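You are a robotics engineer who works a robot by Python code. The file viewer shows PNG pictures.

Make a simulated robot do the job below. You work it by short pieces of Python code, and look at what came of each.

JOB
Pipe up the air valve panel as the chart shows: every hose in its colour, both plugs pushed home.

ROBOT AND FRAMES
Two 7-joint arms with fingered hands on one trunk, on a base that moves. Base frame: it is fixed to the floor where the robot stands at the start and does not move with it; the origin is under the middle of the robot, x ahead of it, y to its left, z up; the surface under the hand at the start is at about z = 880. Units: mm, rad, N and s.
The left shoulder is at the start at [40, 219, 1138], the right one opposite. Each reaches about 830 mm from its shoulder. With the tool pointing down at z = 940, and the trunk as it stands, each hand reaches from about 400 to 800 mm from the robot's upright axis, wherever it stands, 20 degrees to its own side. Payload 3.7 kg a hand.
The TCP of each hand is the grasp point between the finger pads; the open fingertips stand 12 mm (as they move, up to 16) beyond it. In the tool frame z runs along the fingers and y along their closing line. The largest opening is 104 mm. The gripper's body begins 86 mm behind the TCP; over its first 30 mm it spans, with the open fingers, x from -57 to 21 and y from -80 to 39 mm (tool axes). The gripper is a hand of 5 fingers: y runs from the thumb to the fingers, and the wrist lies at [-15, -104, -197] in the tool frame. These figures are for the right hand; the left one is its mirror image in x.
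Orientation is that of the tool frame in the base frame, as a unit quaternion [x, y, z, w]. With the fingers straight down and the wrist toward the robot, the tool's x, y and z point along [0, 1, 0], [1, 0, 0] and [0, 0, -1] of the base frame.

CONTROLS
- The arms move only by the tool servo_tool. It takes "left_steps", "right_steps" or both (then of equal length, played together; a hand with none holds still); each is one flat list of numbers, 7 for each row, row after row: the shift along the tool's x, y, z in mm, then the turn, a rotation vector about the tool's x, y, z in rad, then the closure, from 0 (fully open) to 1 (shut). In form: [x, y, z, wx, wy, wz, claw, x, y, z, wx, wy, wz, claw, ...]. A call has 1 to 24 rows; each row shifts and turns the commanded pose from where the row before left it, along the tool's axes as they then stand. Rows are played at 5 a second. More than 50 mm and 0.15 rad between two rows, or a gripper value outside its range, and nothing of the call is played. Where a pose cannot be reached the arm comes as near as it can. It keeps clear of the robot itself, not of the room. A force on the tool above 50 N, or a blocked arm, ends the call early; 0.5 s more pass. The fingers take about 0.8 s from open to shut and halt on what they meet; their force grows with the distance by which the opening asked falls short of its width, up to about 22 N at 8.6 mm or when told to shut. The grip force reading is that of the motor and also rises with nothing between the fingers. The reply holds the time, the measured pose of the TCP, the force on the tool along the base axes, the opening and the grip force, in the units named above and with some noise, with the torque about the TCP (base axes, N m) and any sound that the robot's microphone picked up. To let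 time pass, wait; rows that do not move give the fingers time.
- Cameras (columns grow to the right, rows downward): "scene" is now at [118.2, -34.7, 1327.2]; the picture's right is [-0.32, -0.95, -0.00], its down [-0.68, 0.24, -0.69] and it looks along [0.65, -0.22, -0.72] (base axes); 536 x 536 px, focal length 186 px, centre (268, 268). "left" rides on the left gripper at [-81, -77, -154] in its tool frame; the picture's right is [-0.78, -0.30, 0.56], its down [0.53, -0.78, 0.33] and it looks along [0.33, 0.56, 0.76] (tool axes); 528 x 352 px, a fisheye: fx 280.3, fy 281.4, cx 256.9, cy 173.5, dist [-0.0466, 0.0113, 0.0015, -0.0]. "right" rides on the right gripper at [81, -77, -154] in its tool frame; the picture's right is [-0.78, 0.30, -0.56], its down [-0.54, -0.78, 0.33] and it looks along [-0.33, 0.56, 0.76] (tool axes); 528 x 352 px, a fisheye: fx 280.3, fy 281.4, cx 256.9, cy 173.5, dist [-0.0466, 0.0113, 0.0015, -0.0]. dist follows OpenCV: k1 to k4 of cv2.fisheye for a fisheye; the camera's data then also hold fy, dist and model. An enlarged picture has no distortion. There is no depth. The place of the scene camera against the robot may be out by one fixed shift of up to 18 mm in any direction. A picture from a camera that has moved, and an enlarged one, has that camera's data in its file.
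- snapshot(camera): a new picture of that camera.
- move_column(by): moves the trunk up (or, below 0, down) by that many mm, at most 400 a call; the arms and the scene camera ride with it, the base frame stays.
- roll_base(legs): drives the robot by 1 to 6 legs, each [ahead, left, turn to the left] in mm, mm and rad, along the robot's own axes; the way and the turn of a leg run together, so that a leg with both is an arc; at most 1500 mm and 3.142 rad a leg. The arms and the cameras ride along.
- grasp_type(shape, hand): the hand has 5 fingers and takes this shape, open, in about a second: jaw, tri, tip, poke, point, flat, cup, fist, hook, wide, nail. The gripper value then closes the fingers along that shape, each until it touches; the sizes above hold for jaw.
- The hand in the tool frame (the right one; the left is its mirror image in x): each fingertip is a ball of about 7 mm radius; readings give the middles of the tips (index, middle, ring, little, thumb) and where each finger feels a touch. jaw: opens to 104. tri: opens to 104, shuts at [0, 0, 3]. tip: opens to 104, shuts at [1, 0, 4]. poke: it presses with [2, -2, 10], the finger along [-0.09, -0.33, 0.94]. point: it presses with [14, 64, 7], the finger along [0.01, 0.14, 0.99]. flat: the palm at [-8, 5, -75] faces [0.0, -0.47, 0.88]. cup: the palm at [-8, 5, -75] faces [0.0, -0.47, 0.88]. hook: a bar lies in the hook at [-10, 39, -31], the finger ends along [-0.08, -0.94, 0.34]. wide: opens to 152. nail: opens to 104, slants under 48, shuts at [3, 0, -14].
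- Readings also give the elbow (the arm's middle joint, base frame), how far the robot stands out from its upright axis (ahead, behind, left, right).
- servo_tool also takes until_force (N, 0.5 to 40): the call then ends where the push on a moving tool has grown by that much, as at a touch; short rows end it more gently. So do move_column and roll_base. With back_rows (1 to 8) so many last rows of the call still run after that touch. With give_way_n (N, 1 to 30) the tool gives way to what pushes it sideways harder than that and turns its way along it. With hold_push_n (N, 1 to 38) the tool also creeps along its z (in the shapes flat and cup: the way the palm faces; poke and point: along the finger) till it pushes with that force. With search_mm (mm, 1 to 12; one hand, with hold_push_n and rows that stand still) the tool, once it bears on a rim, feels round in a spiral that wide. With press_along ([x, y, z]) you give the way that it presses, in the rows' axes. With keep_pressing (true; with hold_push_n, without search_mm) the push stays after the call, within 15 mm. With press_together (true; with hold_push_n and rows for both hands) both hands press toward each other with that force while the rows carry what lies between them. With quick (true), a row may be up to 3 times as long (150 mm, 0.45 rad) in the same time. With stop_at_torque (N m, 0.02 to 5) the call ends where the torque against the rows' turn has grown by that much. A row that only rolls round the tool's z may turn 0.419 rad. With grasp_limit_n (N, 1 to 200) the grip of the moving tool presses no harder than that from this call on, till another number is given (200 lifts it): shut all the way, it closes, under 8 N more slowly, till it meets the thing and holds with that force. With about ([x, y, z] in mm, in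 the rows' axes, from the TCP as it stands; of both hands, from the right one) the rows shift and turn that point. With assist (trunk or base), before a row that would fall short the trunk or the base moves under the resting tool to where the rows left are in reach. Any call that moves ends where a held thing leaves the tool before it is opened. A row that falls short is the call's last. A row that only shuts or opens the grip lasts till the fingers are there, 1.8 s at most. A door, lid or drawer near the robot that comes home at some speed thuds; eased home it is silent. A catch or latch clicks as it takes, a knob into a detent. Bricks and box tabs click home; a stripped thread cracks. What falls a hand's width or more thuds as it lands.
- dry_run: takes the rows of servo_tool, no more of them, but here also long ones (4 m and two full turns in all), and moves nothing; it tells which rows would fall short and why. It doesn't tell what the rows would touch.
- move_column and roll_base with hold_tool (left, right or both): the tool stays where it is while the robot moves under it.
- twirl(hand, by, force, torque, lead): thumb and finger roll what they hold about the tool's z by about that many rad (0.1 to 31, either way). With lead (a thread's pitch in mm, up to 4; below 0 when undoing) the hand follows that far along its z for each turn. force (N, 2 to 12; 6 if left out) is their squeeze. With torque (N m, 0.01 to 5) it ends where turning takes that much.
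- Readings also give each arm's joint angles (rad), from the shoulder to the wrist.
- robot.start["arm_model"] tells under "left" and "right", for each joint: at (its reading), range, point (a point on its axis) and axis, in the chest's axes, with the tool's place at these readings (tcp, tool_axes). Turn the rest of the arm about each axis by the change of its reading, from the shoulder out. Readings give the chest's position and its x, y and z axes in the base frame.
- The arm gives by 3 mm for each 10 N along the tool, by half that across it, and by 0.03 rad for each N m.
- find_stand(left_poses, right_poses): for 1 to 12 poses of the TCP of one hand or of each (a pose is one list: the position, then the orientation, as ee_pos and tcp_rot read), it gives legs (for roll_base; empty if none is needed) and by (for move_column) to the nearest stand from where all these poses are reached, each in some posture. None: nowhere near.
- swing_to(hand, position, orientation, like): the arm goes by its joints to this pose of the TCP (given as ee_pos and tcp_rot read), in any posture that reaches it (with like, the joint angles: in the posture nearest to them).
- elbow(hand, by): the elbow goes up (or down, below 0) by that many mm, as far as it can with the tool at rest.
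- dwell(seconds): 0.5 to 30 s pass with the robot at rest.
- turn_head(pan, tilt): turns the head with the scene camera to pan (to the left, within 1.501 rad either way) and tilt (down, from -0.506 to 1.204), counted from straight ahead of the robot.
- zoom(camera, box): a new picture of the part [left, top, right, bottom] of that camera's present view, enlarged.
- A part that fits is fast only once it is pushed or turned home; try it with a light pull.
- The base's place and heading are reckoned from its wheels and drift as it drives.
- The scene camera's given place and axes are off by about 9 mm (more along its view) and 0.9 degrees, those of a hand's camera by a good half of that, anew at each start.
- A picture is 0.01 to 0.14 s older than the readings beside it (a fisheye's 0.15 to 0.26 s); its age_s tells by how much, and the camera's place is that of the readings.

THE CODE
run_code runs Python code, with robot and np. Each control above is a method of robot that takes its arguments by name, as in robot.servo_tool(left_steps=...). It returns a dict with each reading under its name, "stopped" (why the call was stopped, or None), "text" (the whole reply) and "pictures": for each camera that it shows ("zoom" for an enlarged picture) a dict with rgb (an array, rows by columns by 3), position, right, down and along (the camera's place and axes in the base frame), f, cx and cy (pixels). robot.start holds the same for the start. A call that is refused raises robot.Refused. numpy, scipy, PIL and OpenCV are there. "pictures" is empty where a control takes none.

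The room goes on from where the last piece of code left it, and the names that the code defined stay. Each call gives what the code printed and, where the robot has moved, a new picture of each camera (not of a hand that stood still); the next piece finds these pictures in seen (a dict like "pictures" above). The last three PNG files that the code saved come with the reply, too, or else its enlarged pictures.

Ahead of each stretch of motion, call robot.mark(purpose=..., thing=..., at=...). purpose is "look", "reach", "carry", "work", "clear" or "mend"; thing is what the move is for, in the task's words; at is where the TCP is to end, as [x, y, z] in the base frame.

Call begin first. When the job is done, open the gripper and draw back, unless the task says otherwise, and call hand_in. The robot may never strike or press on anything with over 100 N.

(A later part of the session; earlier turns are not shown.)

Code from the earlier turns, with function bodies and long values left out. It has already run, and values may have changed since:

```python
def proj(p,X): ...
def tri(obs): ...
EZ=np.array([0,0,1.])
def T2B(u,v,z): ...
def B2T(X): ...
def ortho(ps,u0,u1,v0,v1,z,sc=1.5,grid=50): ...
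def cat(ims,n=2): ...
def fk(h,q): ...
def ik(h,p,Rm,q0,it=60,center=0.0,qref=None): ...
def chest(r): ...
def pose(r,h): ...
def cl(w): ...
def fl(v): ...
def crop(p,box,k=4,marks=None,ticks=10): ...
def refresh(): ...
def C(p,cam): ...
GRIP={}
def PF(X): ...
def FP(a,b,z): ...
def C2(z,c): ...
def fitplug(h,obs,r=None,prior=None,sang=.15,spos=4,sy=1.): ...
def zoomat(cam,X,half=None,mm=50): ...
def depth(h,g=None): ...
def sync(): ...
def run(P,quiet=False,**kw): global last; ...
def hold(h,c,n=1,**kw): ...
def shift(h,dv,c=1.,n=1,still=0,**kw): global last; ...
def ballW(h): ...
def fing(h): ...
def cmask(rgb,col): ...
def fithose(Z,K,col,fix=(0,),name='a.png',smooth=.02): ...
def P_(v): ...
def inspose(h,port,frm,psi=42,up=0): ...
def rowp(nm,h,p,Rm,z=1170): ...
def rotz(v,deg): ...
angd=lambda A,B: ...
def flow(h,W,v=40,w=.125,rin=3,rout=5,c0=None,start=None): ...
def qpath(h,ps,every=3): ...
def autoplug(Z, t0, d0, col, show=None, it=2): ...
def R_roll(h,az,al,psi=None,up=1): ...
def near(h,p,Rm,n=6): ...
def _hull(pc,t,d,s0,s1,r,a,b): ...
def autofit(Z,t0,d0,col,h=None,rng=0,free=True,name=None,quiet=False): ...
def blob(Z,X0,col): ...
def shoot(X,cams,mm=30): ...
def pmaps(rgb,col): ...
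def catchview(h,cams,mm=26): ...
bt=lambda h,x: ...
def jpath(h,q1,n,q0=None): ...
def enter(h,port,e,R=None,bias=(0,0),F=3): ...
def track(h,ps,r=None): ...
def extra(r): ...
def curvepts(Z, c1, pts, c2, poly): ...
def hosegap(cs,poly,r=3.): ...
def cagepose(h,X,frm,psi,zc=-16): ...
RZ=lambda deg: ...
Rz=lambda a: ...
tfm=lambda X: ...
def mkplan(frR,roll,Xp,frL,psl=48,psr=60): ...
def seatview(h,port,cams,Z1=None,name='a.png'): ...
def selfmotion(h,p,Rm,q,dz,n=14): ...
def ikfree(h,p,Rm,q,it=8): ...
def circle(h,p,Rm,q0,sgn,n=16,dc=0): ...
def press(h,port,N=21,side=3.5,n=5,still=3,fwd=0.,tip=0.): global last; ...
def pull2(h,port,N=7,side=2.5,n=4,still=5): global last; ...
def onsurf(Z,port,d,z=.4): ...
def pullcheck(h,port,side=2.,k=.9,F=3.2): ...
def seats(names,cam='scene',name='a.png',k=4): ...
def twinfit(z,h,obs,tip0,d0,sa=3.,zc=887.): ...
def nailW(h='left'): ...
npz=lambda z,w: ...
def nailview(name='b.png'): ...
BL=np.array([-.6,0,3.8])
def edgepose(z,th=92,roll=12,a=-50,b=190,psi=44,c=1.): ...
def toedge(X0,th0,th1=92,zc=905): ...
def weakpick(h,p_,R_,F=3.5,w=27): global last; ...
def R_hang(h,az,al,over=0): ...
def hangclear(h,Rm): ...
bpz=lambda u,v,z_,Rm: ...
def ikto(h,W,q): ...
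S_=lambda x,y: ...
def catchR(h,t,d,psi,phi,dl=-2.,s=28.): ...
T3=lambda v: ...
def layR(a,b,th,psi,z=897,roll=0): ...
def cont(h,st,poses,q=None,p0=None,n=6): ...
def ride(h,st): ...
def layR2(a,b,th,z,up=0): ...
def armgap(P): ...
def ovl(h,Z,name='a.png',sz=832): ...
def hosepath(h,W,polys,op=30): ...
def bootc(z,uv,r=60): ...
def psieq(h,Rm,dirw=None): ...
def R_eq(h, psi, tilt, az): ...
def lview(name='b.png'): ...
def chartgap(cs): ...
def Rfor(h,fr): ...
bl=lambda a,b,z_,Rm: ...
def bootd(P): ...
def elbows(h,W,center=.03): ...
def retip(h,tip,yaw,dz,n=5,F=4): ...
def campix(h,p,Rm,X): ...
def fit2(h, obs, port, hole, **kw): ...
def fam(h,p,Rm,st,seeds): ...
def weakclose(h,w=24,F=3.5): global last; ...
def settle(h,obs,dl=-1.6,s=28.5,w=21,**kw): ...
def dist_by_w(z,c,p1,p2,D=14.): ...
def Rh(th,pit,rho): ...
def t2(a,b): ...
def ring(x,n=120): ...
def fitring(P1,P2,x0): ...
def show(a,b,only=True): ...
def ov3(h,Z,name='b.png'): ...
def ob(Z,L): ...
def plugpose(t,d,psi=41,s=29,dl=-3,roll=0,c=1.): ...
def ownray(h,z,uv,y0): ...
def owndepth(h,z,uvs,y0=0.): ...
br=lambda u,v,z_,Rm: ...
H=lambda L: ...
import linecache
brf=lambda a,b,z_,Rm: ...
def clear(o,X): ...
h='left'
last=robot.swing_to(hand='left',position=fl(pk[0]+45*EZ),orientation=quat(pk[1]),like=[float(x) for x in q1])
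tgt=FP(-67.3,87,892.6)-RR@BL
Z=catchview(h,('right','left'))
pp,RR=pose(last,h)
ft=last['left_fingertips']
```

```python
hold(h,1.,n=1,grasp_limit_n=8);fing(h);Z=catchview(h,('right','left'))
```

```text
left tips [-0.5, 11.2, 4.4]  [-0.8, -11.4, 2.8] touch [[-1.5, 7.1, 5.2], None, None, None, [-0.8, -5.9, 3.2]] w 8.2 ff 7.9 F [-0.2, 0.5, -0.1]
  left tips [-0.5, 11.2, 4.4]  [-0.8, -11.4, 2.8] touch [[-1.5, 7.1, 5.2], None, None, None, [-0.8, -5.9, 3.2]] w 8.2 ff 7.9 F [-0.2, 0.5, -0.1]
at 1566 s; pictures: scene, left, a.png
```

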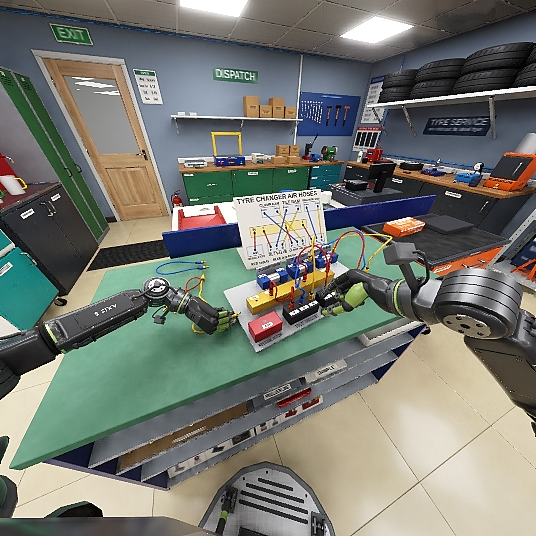

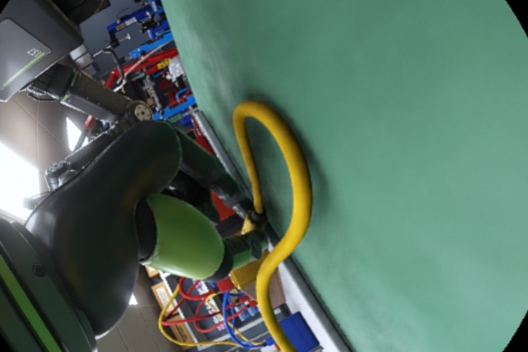

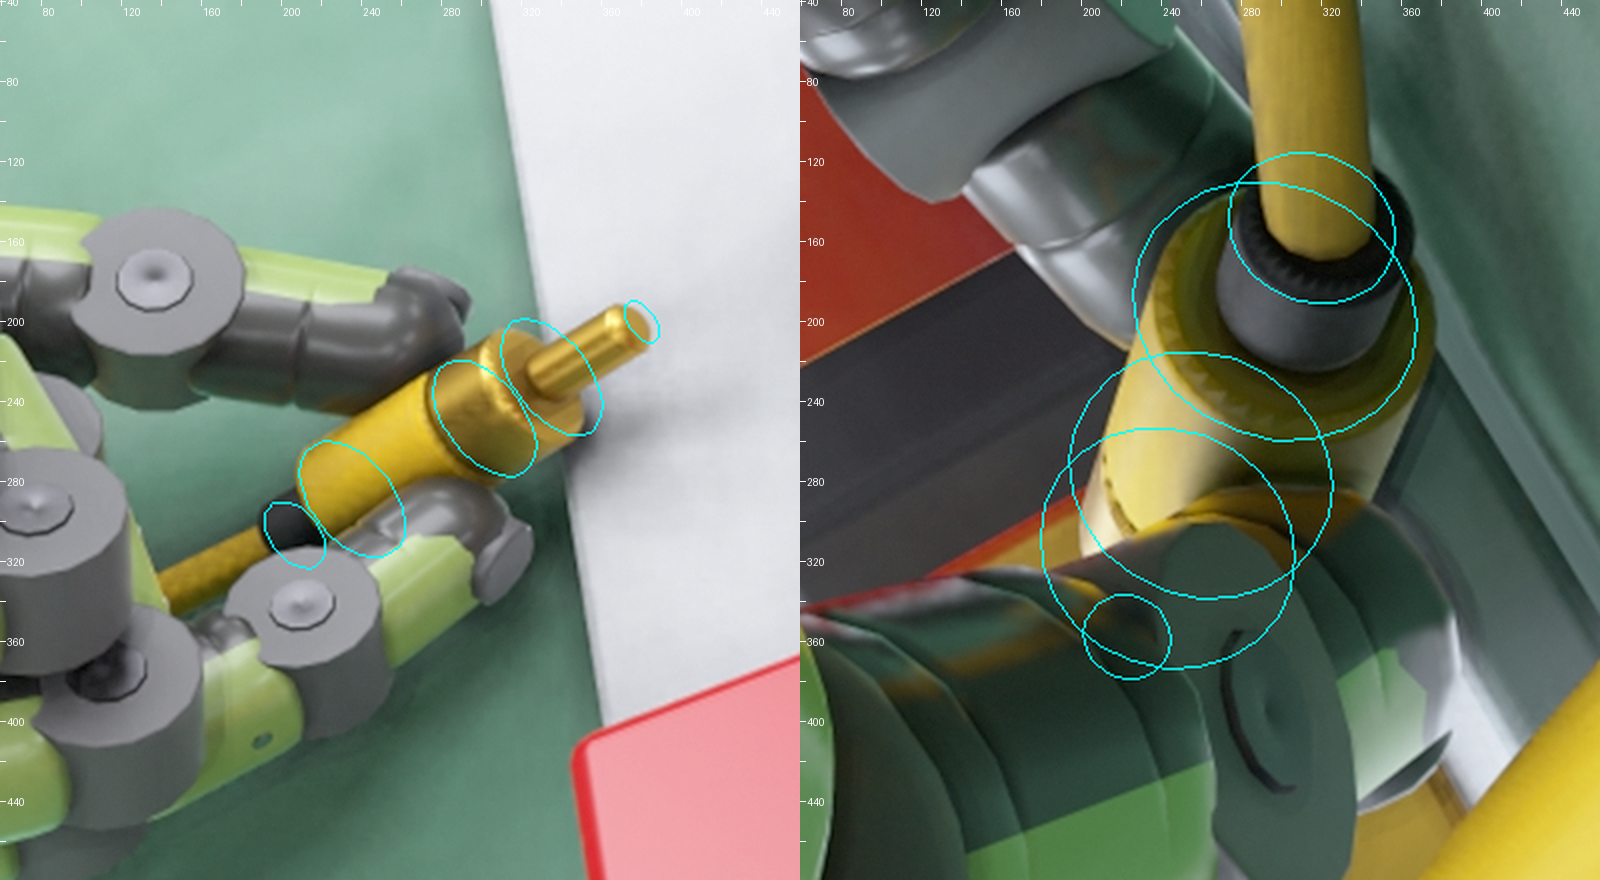

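```python
owndepth(h,Z['left'],[(322,152),(305,195),(271,275)],y0=.3)
dl0,s0,y0,n_=depth(h);pp,RR=pose(last,h)
shift(h,1.7*(RR@n_),c=cl(17),n=1,still=2);print(PF(ballW(h)));fing(h);Z=catchview(h,('right','left'))
```

```text
[1.4, 1.6, 1.6] [array([-15.2,   0.3,  -7.2]), array([-9.2,  0.3, -1.6]), array([3.4, 0.3, 9.5])]
   left depth offset 1.2 (+ is outward), grip 29.7 from tip, y 1.0
[-69.1  86.7 892.7]
  left tips [-0.9, 14.7, 3.8]  [-0.2, -15.2, 2.8] touch None w 15.7 ff 0.1 F [-0.2, -0.5, 0.5]
  left tips [-0.9, 14.7, 3.8]  [-0.2, -15.2, 2.8] touch None w 15.7 ff 0.1 F [-0.2, -0.5, 0.5]
at 1568 s; pictures: scene, left, a.png
```

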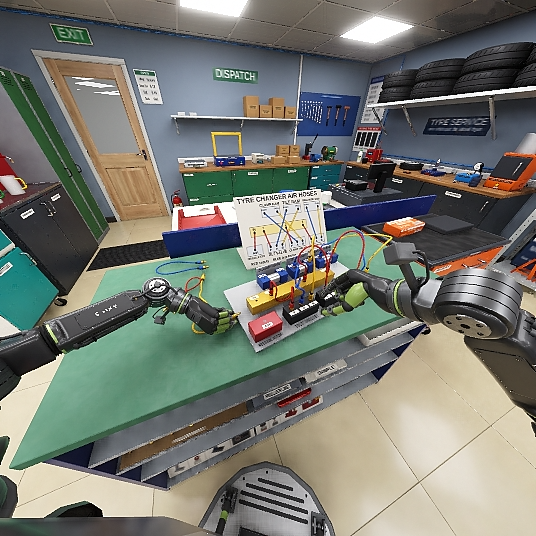

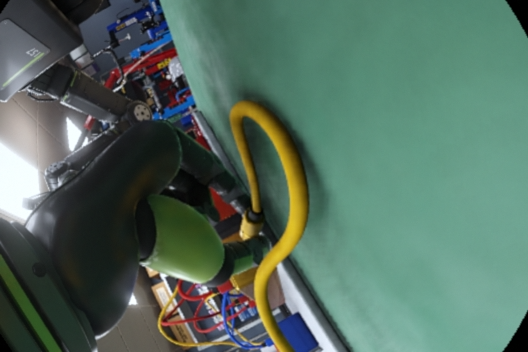

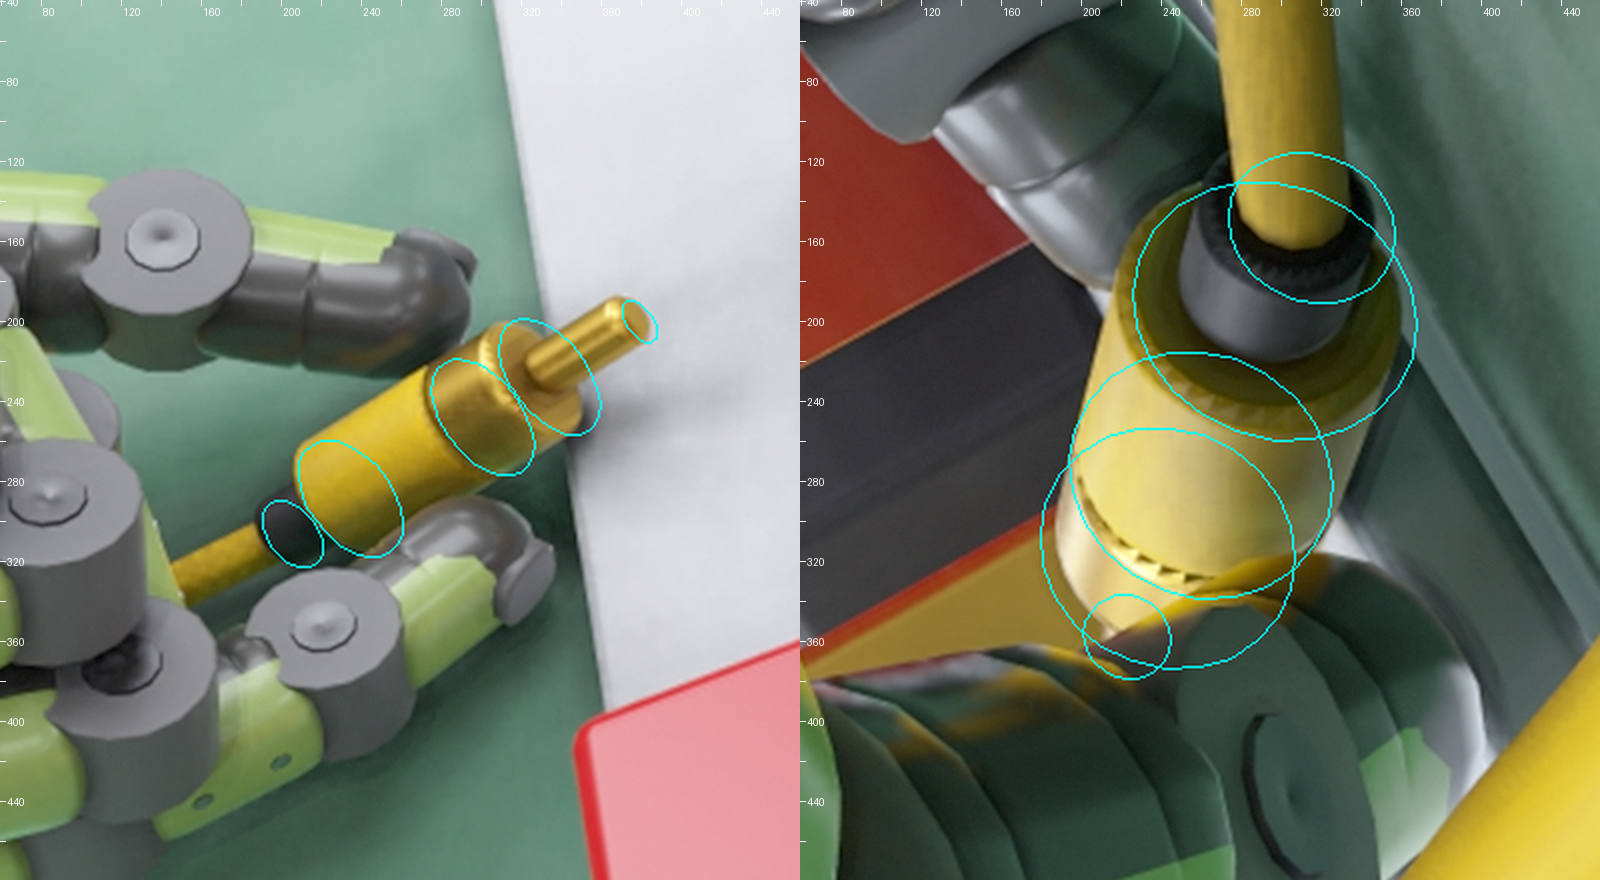

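```python
owndepth(h,Z['left'],[(303,148),(288,190),(261,270)],y0=.5)
hold(h,1.,n=1,grasp_limit_n=8);fing(h);Z=catchview(h,('right','left'))
```

```text
[-0.6, -0.4, 0.3] [array([-14.6,   0.5,  -9.4]), array([-8.8,  0.5, -4. ]), array([3.3, 0.5, 7.7])]
  left tips [-0.2, 12.5, 4.3]  [0.5, -12.1, 3.0] touch [[-1.1, 7.1, 3.9], None, None, None, [0.1, -5.4, 3.4]] w 10.1 ff 7.8 F [-0.2, -0.2, 0.1]
  left tips [-0.2, 12.5, 4.3]  [0.5, -12.1, 3.0] touch [[-1.1, 7.1, 3.9], None, None, None, [0.1, -5.4, 3.4]] w 10.1 ff 7.8 F [-0.2, -0.2, 0.1]
at 1569 s; pictures: scene, left, a.png
```

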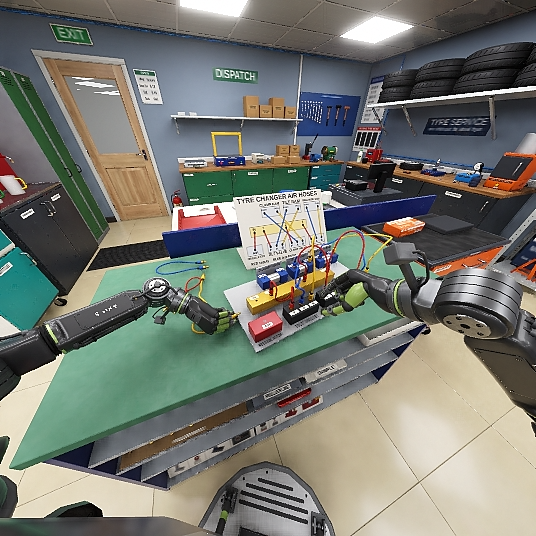

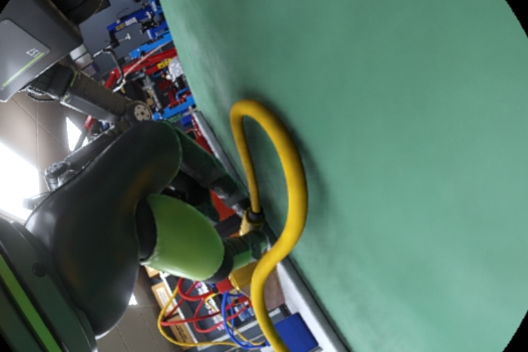

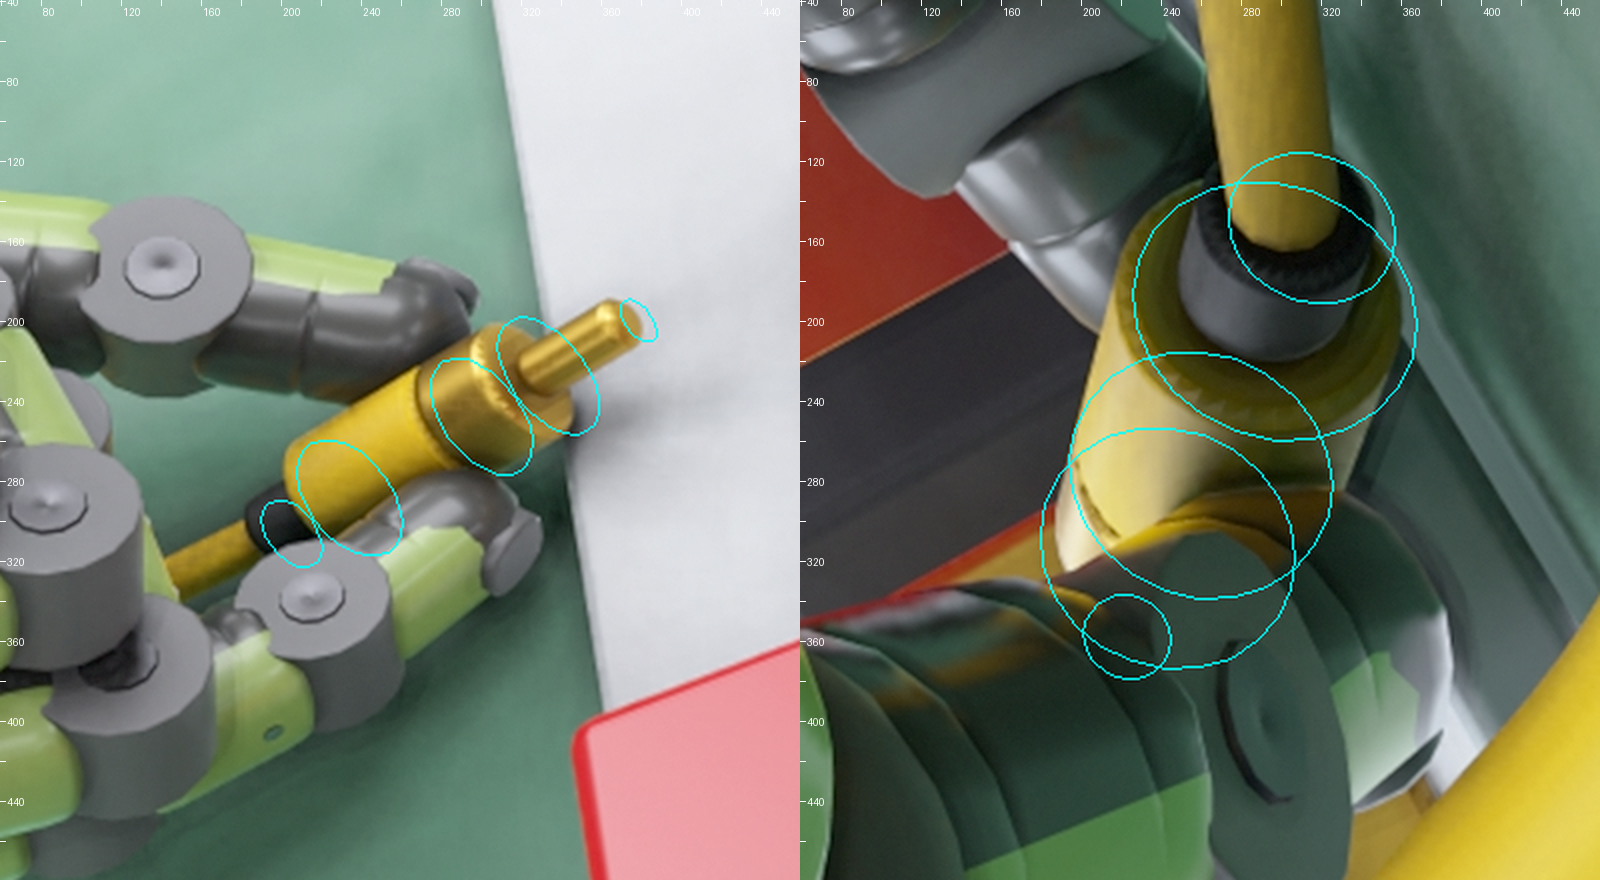

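```python
robot.mark(purpose='carry',thing='yellow hose for clamp valve B to clamp ram PULL',at=fl(pose(last,h)[0]+14*EZ))
shift(h,14*EZ,n=2,still=1,grasp_limit_n=200);print(PF(ballW(h)));Z=catchview(h,('right','left'))
```

```text
[-69.   86.7 906.4]
  left tips [-1.4, 10.4, 3.9]  [0.1, -11.4, 3.1] touch [[-1.3, 7.5, 3.8], None, None, None, [1.2, -5.6, 2.4]] w 8.1 ff 22.4 F [0.3, -0.3, -0.7]
at 1570 s; pictures: scene, left, a.png
```

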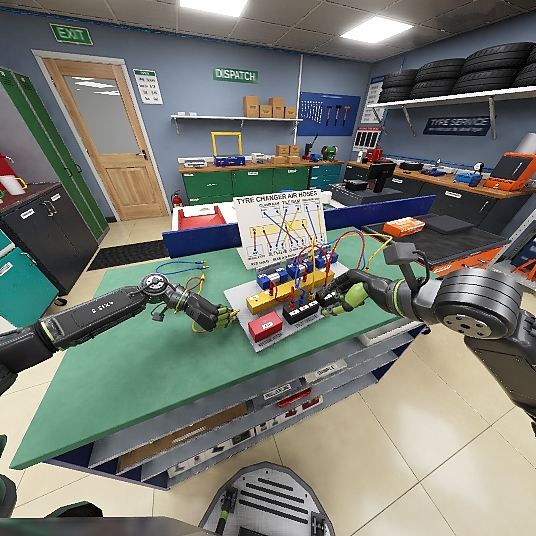

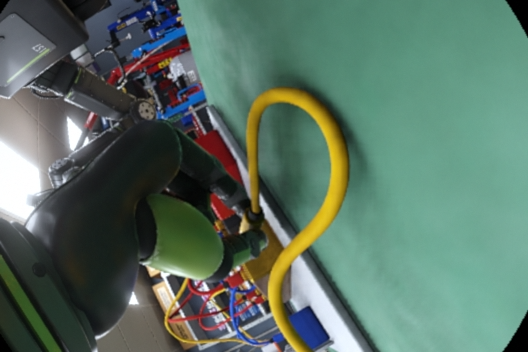

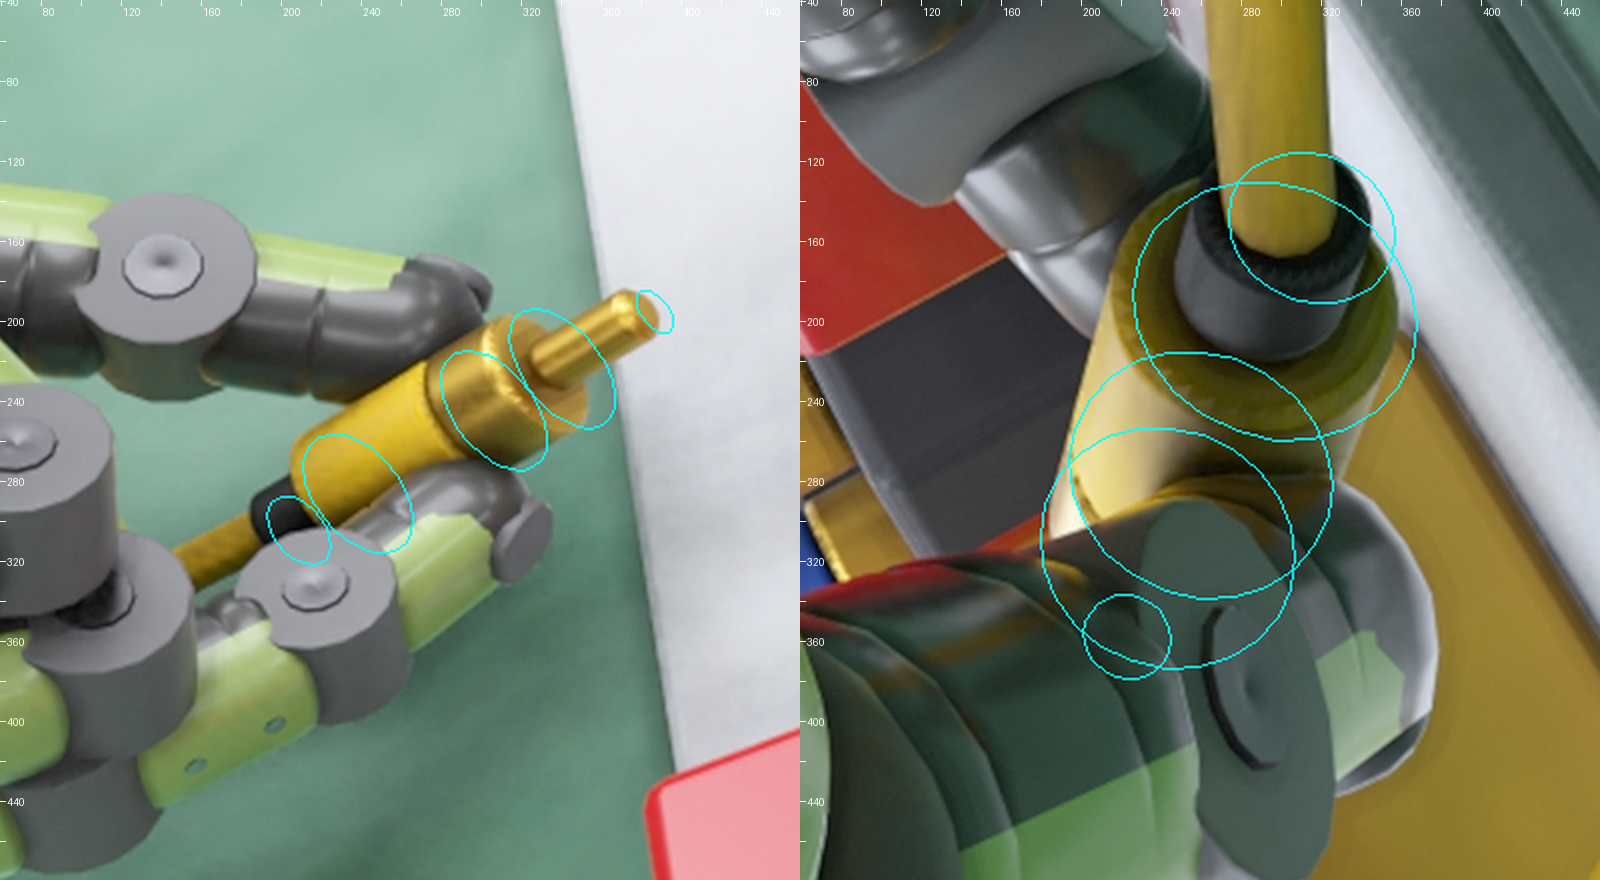

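```python
fitplug(h,[(Z['left'],'left',47,(301,152)),(Z['left'],'left',40,(285,194)),(Z['left'],'left',22.5,(257,273)),(Z['right'],'right',0,(379+5,197+1)),(Z['right'],'right',47,(197+5,297+1))],sy=1,spos=4,sang=.2);depth(h)
c,Cm=chest(last);print(np.round(last['left_joint angles'],2))
Rh3=R_eq('left',33,27,-10);Wt=bpz(495,140,1455,Rh3)
q1,e,er=ik(h,Cm.T@(Wt[0]-c),Cm.T@Wt[1],np.array([1.1,.6,-.5,1.5,.3,1.1,.3]),it=60,center=0.);print(q1.round(2),e,B2T(c+Cm@fk(h,q1)[2][3]))
J=jpath(h,q1,8);print([T3(b@GRIP[h][1]).round(1).tolist() for a,b,_ in J]);print([psieq(h,b) for a,b,_ in J])
pos=[(416,182,968),(408,178,1040),(402,172,1115),(400,168,1190),(403,165,1262),(418,160,1335),(452,150,1403),(495,140,1455)]
PL=flow(h,[bpz(*x,b) for x,(a,b,_) in zip(pos,J)],v=28,w=.125,rin=2,rout=7);print(len(PL));qpath(h,PL,every=5);elbows(h,PL,.03);print(min(armgap({h:PL})))
zs=[zoomat('scene',T2B(u,v,885),mm=130) for u,v in((330,250),(300,430))];ortho([C(z,'scene') for z in zs],150,480,130,580,884,sc=2).save('b.png')
```

```text
left tip [21.1  2.2 23.5] centre [-1.   0.5  3.3] y0 0.2 psi 47.5 side 3.2 res/sigma [ 0.2  1.   0.3  0.3 -0.2 -0.   0.1 -0.1 -0.2  0.6]
   left depth offset -0.1 (+ is outward), grip 29.4 from tip, y 0.6
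[ 0.7  1.1 -0.9  1.7 -0.9  1.   0.3]
[ 1.2  0.4 -0.6  1.4  0.3  1.   0.3] 3.838268659306557e-06 [ 220.3  129.  1084.2]
[[0.9, 0.1, 0.5], [0.8, 0.1, 0.6], [0.6, 0.2, 0.7], [0.5, 0.2, 0.8], [0.4, 0.2, 0.9], [0.3, 0.3, 0.9], [0.2, 0.4, 0.9], [0.1, 0.4, 0.9]]
[(108, 1.0), (99, 1.0), (89, 0.98), (79, 0.95), (68, 0.92), (56, 0.9), (44, 0.89), (33, 0.89)]
25
    0 [415 182 916] [ 0.68  1.12 -0.88  1.69 -0.86  1.03  0.33] m 0.83 e 0
    5 [ 404  177 1048] [ 0.61  1.18 -0.67  1.69 -0.39  1.16  0.2 ] m 0.82 e 0
    10 [ 396  168 1187] [ 0.67  1.13 -0.52  1.69 -0.05  1.23  0.27] m 0.78 e 0
    15 [ 412  161 1325] [ 0.88  0.88 -0.47  1.64  0.15  1.14  0.4 ] m 0.86 e 0
    20 [ 470  146 1429] [ 1.11  0.51 -0.5   1.5   0.25  1.02  0.39] m 0.91 e 0
    24 [ 492  141 1452] [ 1.17  0.39 -0.51  1.42  0.28  1.02  0.36] m 0.79 e 0
[[  -5  -18  -25  -17   11   63  140  205  228]
 [  67   59   56   62   78  101  123  127  125]
 [1068 1074 1081 1078 1067 1059 1063 1072 1078]]
214
at 1570 s; pictures: b.png
```

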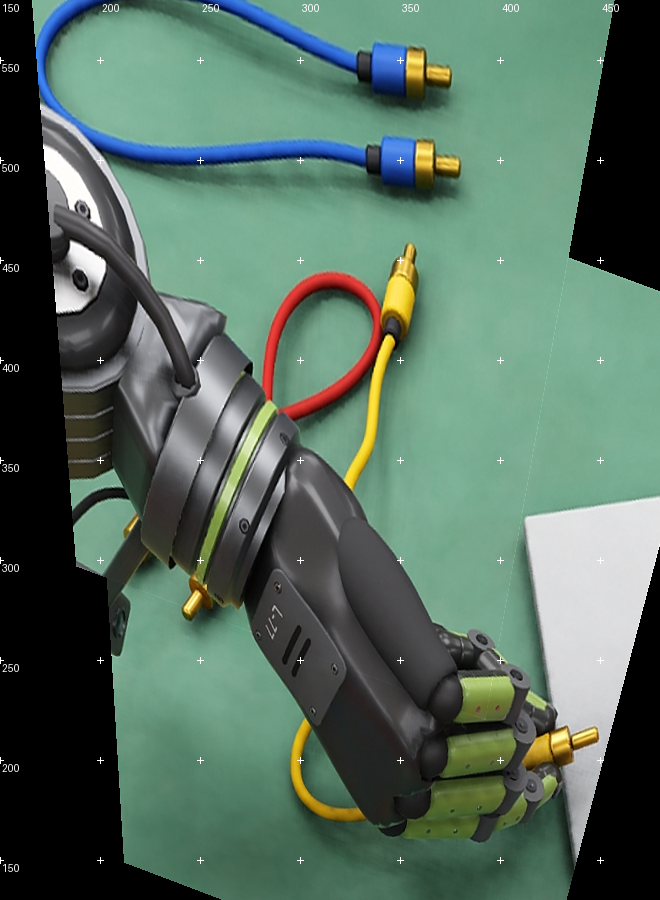

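```python
PL=flow(h,[bpz(*x,b) for x,(a,b,_) in zip(pos,J)],v=30,w=.125,rin=2,rout=7);print(len(PL))
robot.mark(purpose='carry',thing='yellow hose for clamp valve B to clamp ram PULL',at=fl(PL[-1][0]))
run({h:PL});fing(h);print(B2T(np.array(last['left_elbow'])),np.round(last['left_joint angles'],2));refresh()
Z={k:zoomat(k,T2B(490,130,1100),mm=200) for k in('scene','right')}
cat([crop(Z[k],(0,0,520,520),2,ticks=20) for k in Z],2).resize((1872,936)).save('a.png');Zl=lview('b.png')
```

```text
24
   left err [ 1.6 -0.2  1. ] rot 0.006
  left tips [-1.4, 10.4, 3.9]  [-1.0, -10.8, 3.3] touch [[-1.3, 8.0, 3.5], None, None, None, [0.2, -6.3, 2.7]] w 8.3 ff 22.3 F [0.2, 0.2, -1.1]
[ 230.5  123.9 1075. ] [ 1.1  0.4 -0.5  1.4  0.2  1.   0.4]
at 1582 s; pictures: scene, left, a.png, b.png
```

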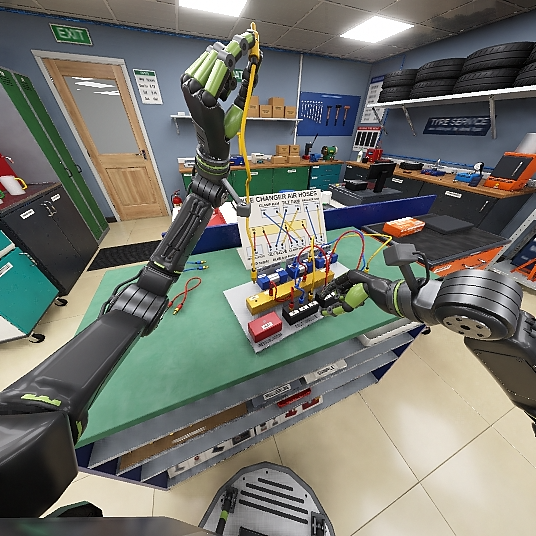

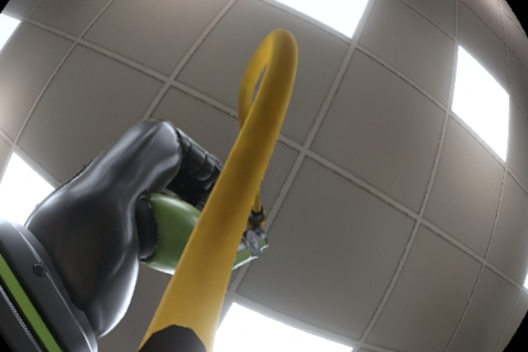

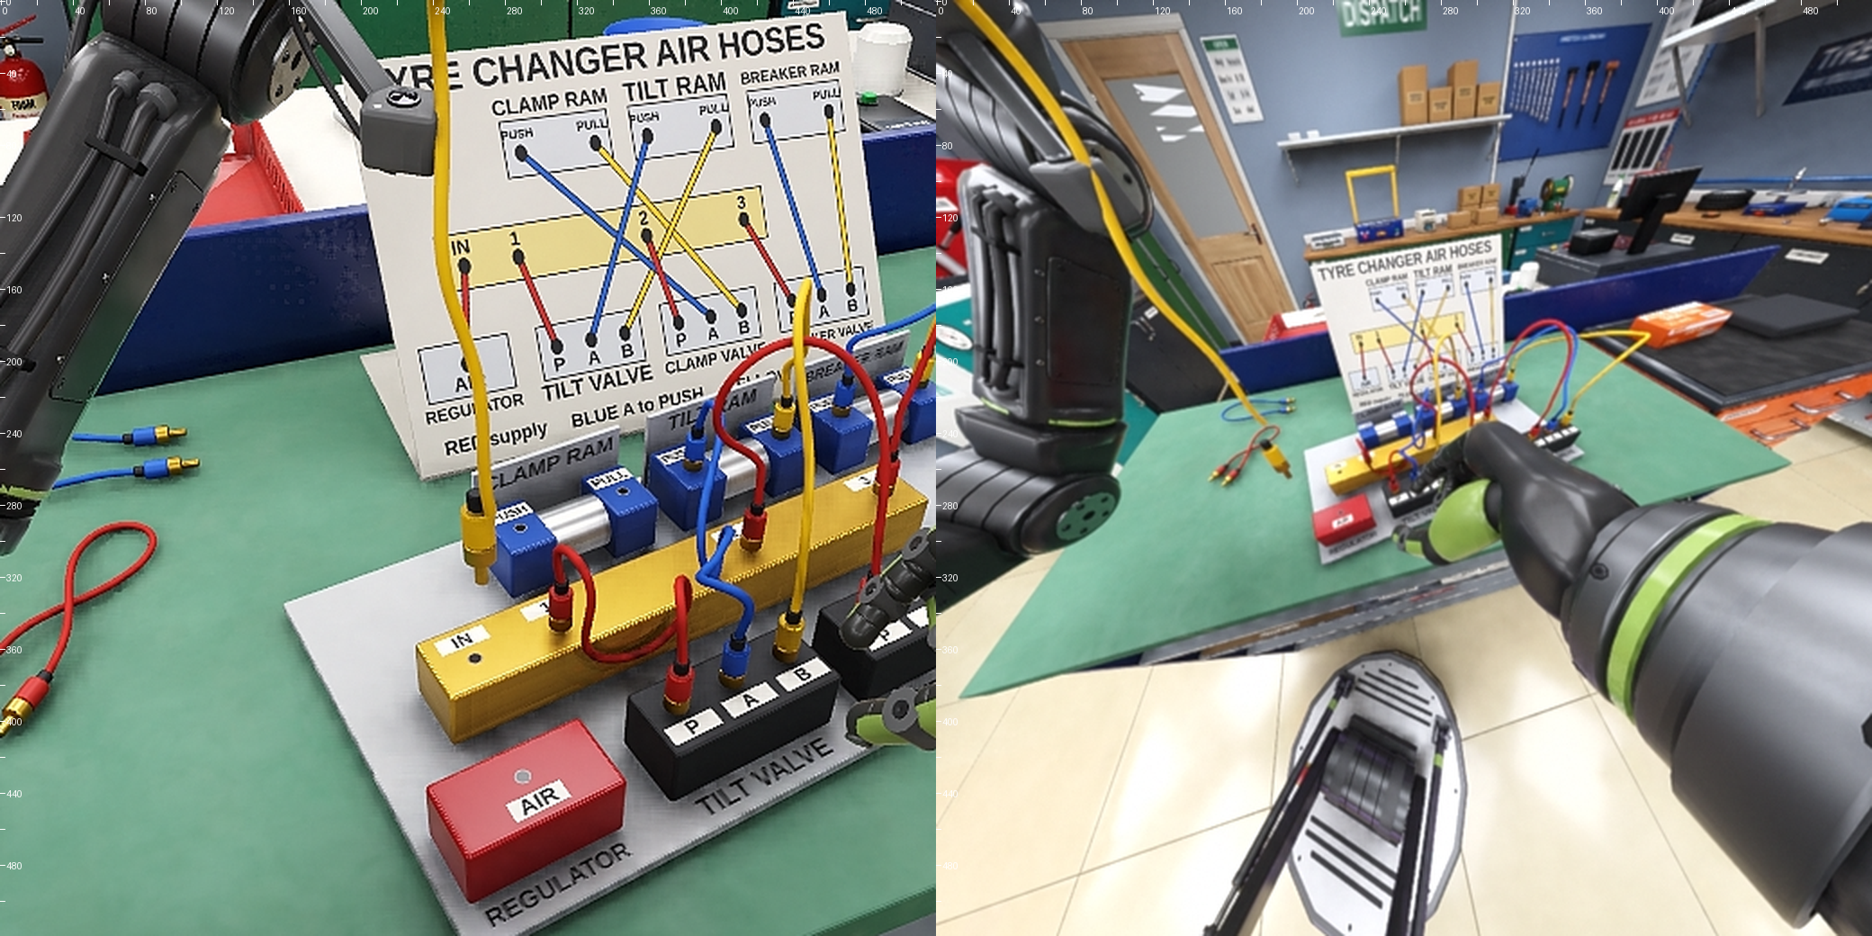

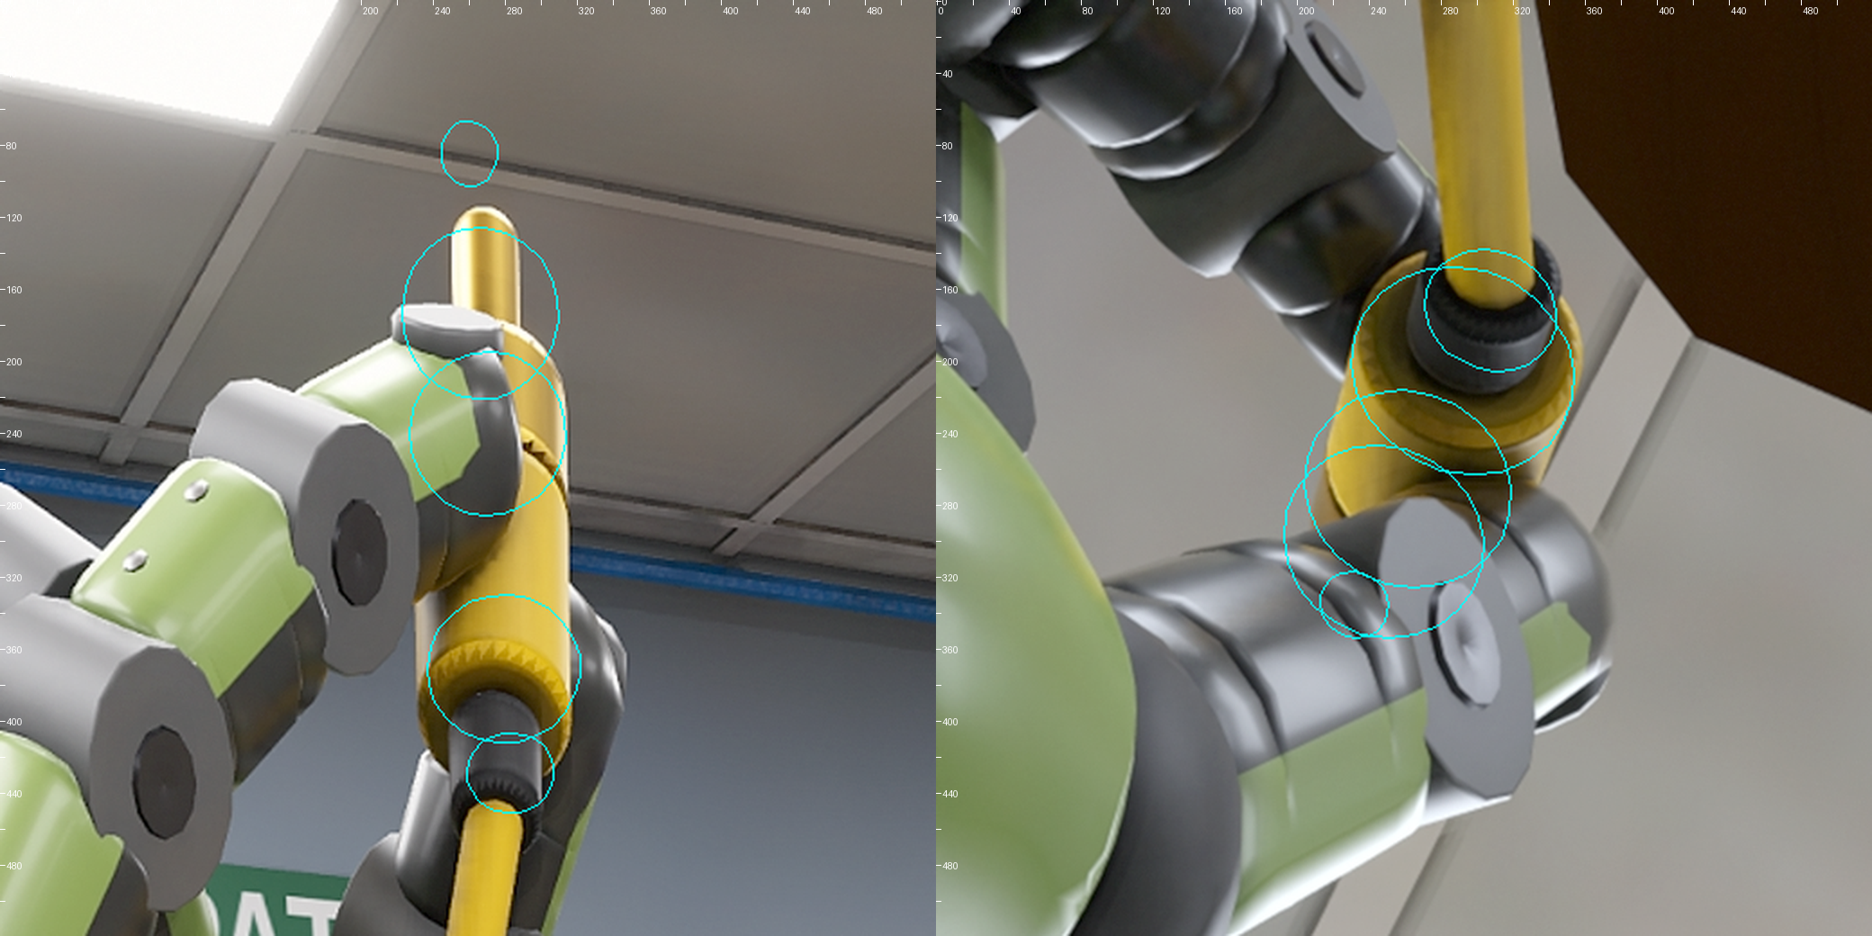

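```python
X0,r_=tri([(C(Z['scene'],'scene'),266,297),(C(Z['right'],'right'),187,255)]);print(B2T(X0),r_)
Z={k:zoomat(k,X0,mm=45) for k in('scene','right')}
cat([crop(Z[k],(0,0,520,520),2,ticks=20) for k in Z],2).resize((1872,936)).save('a.png')
```

```text
[ 479.3  100.7 1087.2] [9.7, 9.7]
at 1584 s; pictures: a.png
```

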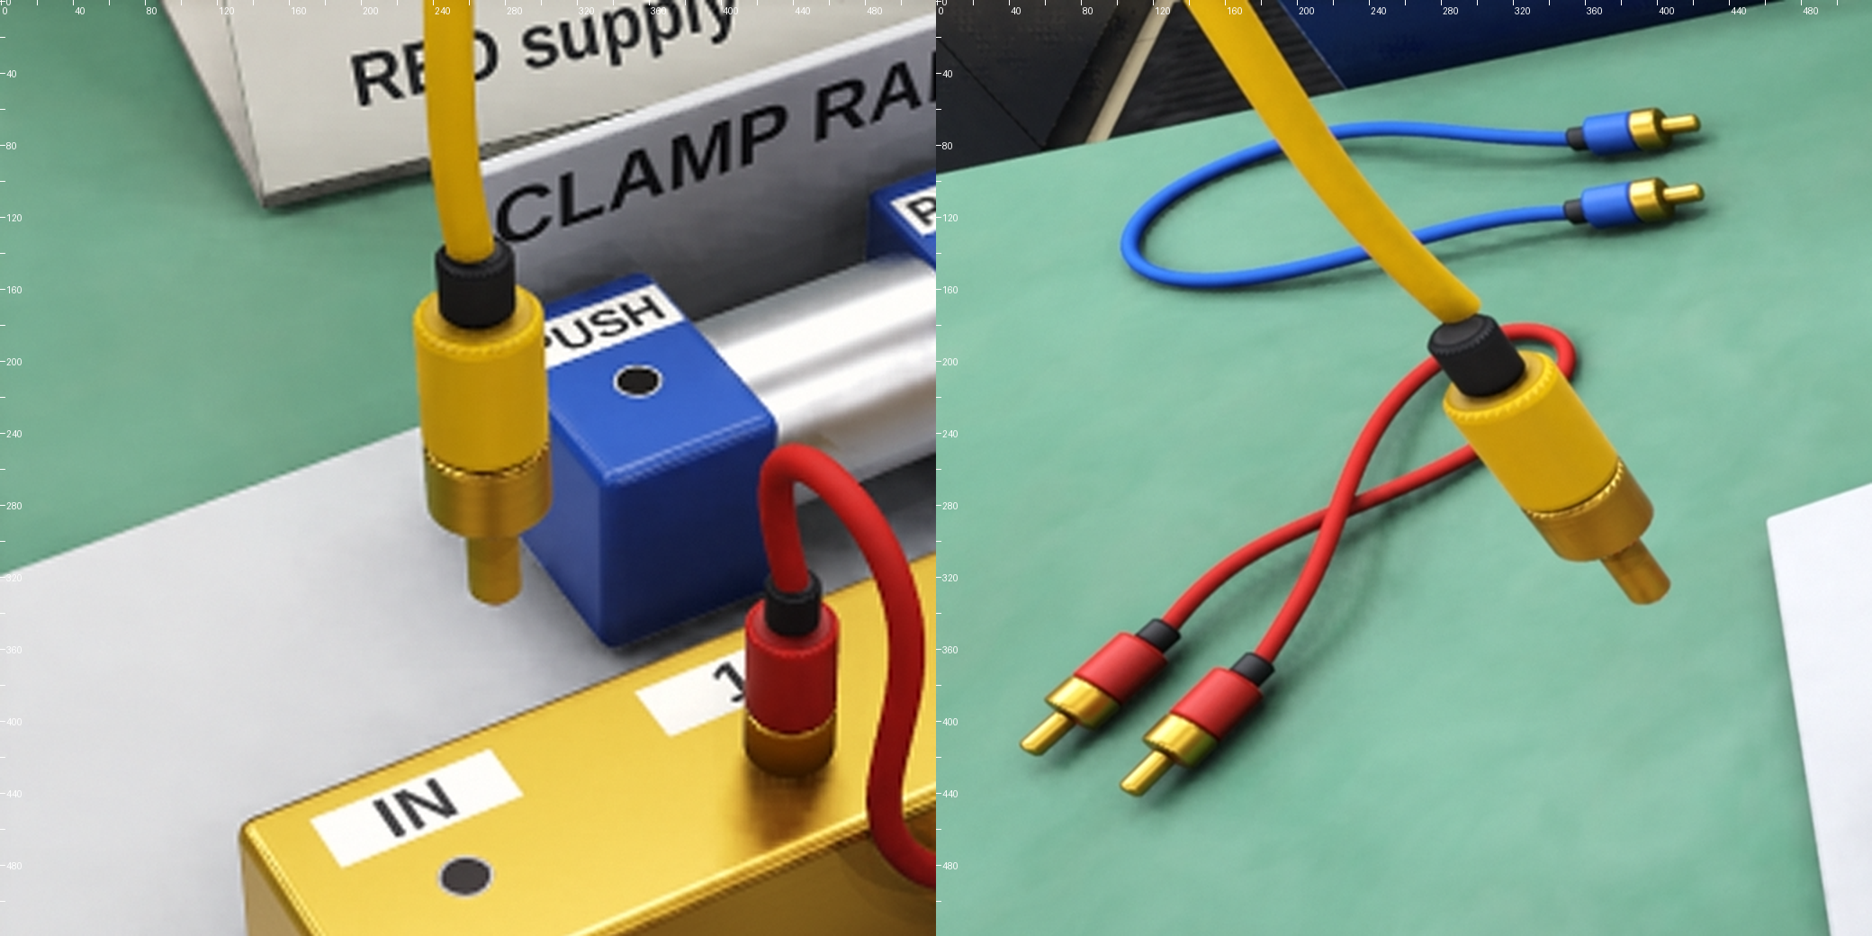

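```python
last=robot.dwell(seconds=4);sync();refresh();Za={k:zoomat(k,X0,mm=45) for k in('scene','right')}
last=robot.dwell(seconds=.5);sync();refresh();Z={k:zoomat(k,X0,mm=45) for k in('scene','right')}
print([(bootc(Za[k],(270,160),90),bootc(Z[k],(270,160),90)) for k in Z]);fing('left')
cat([crop(Z[k],(0,0,520,520),2,ticks=20) for k in Z],2).resize((1872,936)).save('a.png')
```

```text
[(array([276.3, 175.8]), array([276.2, 175.5])), (array([302.4, 204. ]), array([302.9, 202.8]))]
  left tips [-1.4, 10.4, 3.9]  [-0.5, -10.7, 3.5] touch [[-0.9, 7.6, 4.8], None, None, None, [-0.4, -6.3, 2.8]] w 8.3 ff 22.1 F [0.5, -0.5, -0.3]
at 1589 s; pictures: scene, a.png
```

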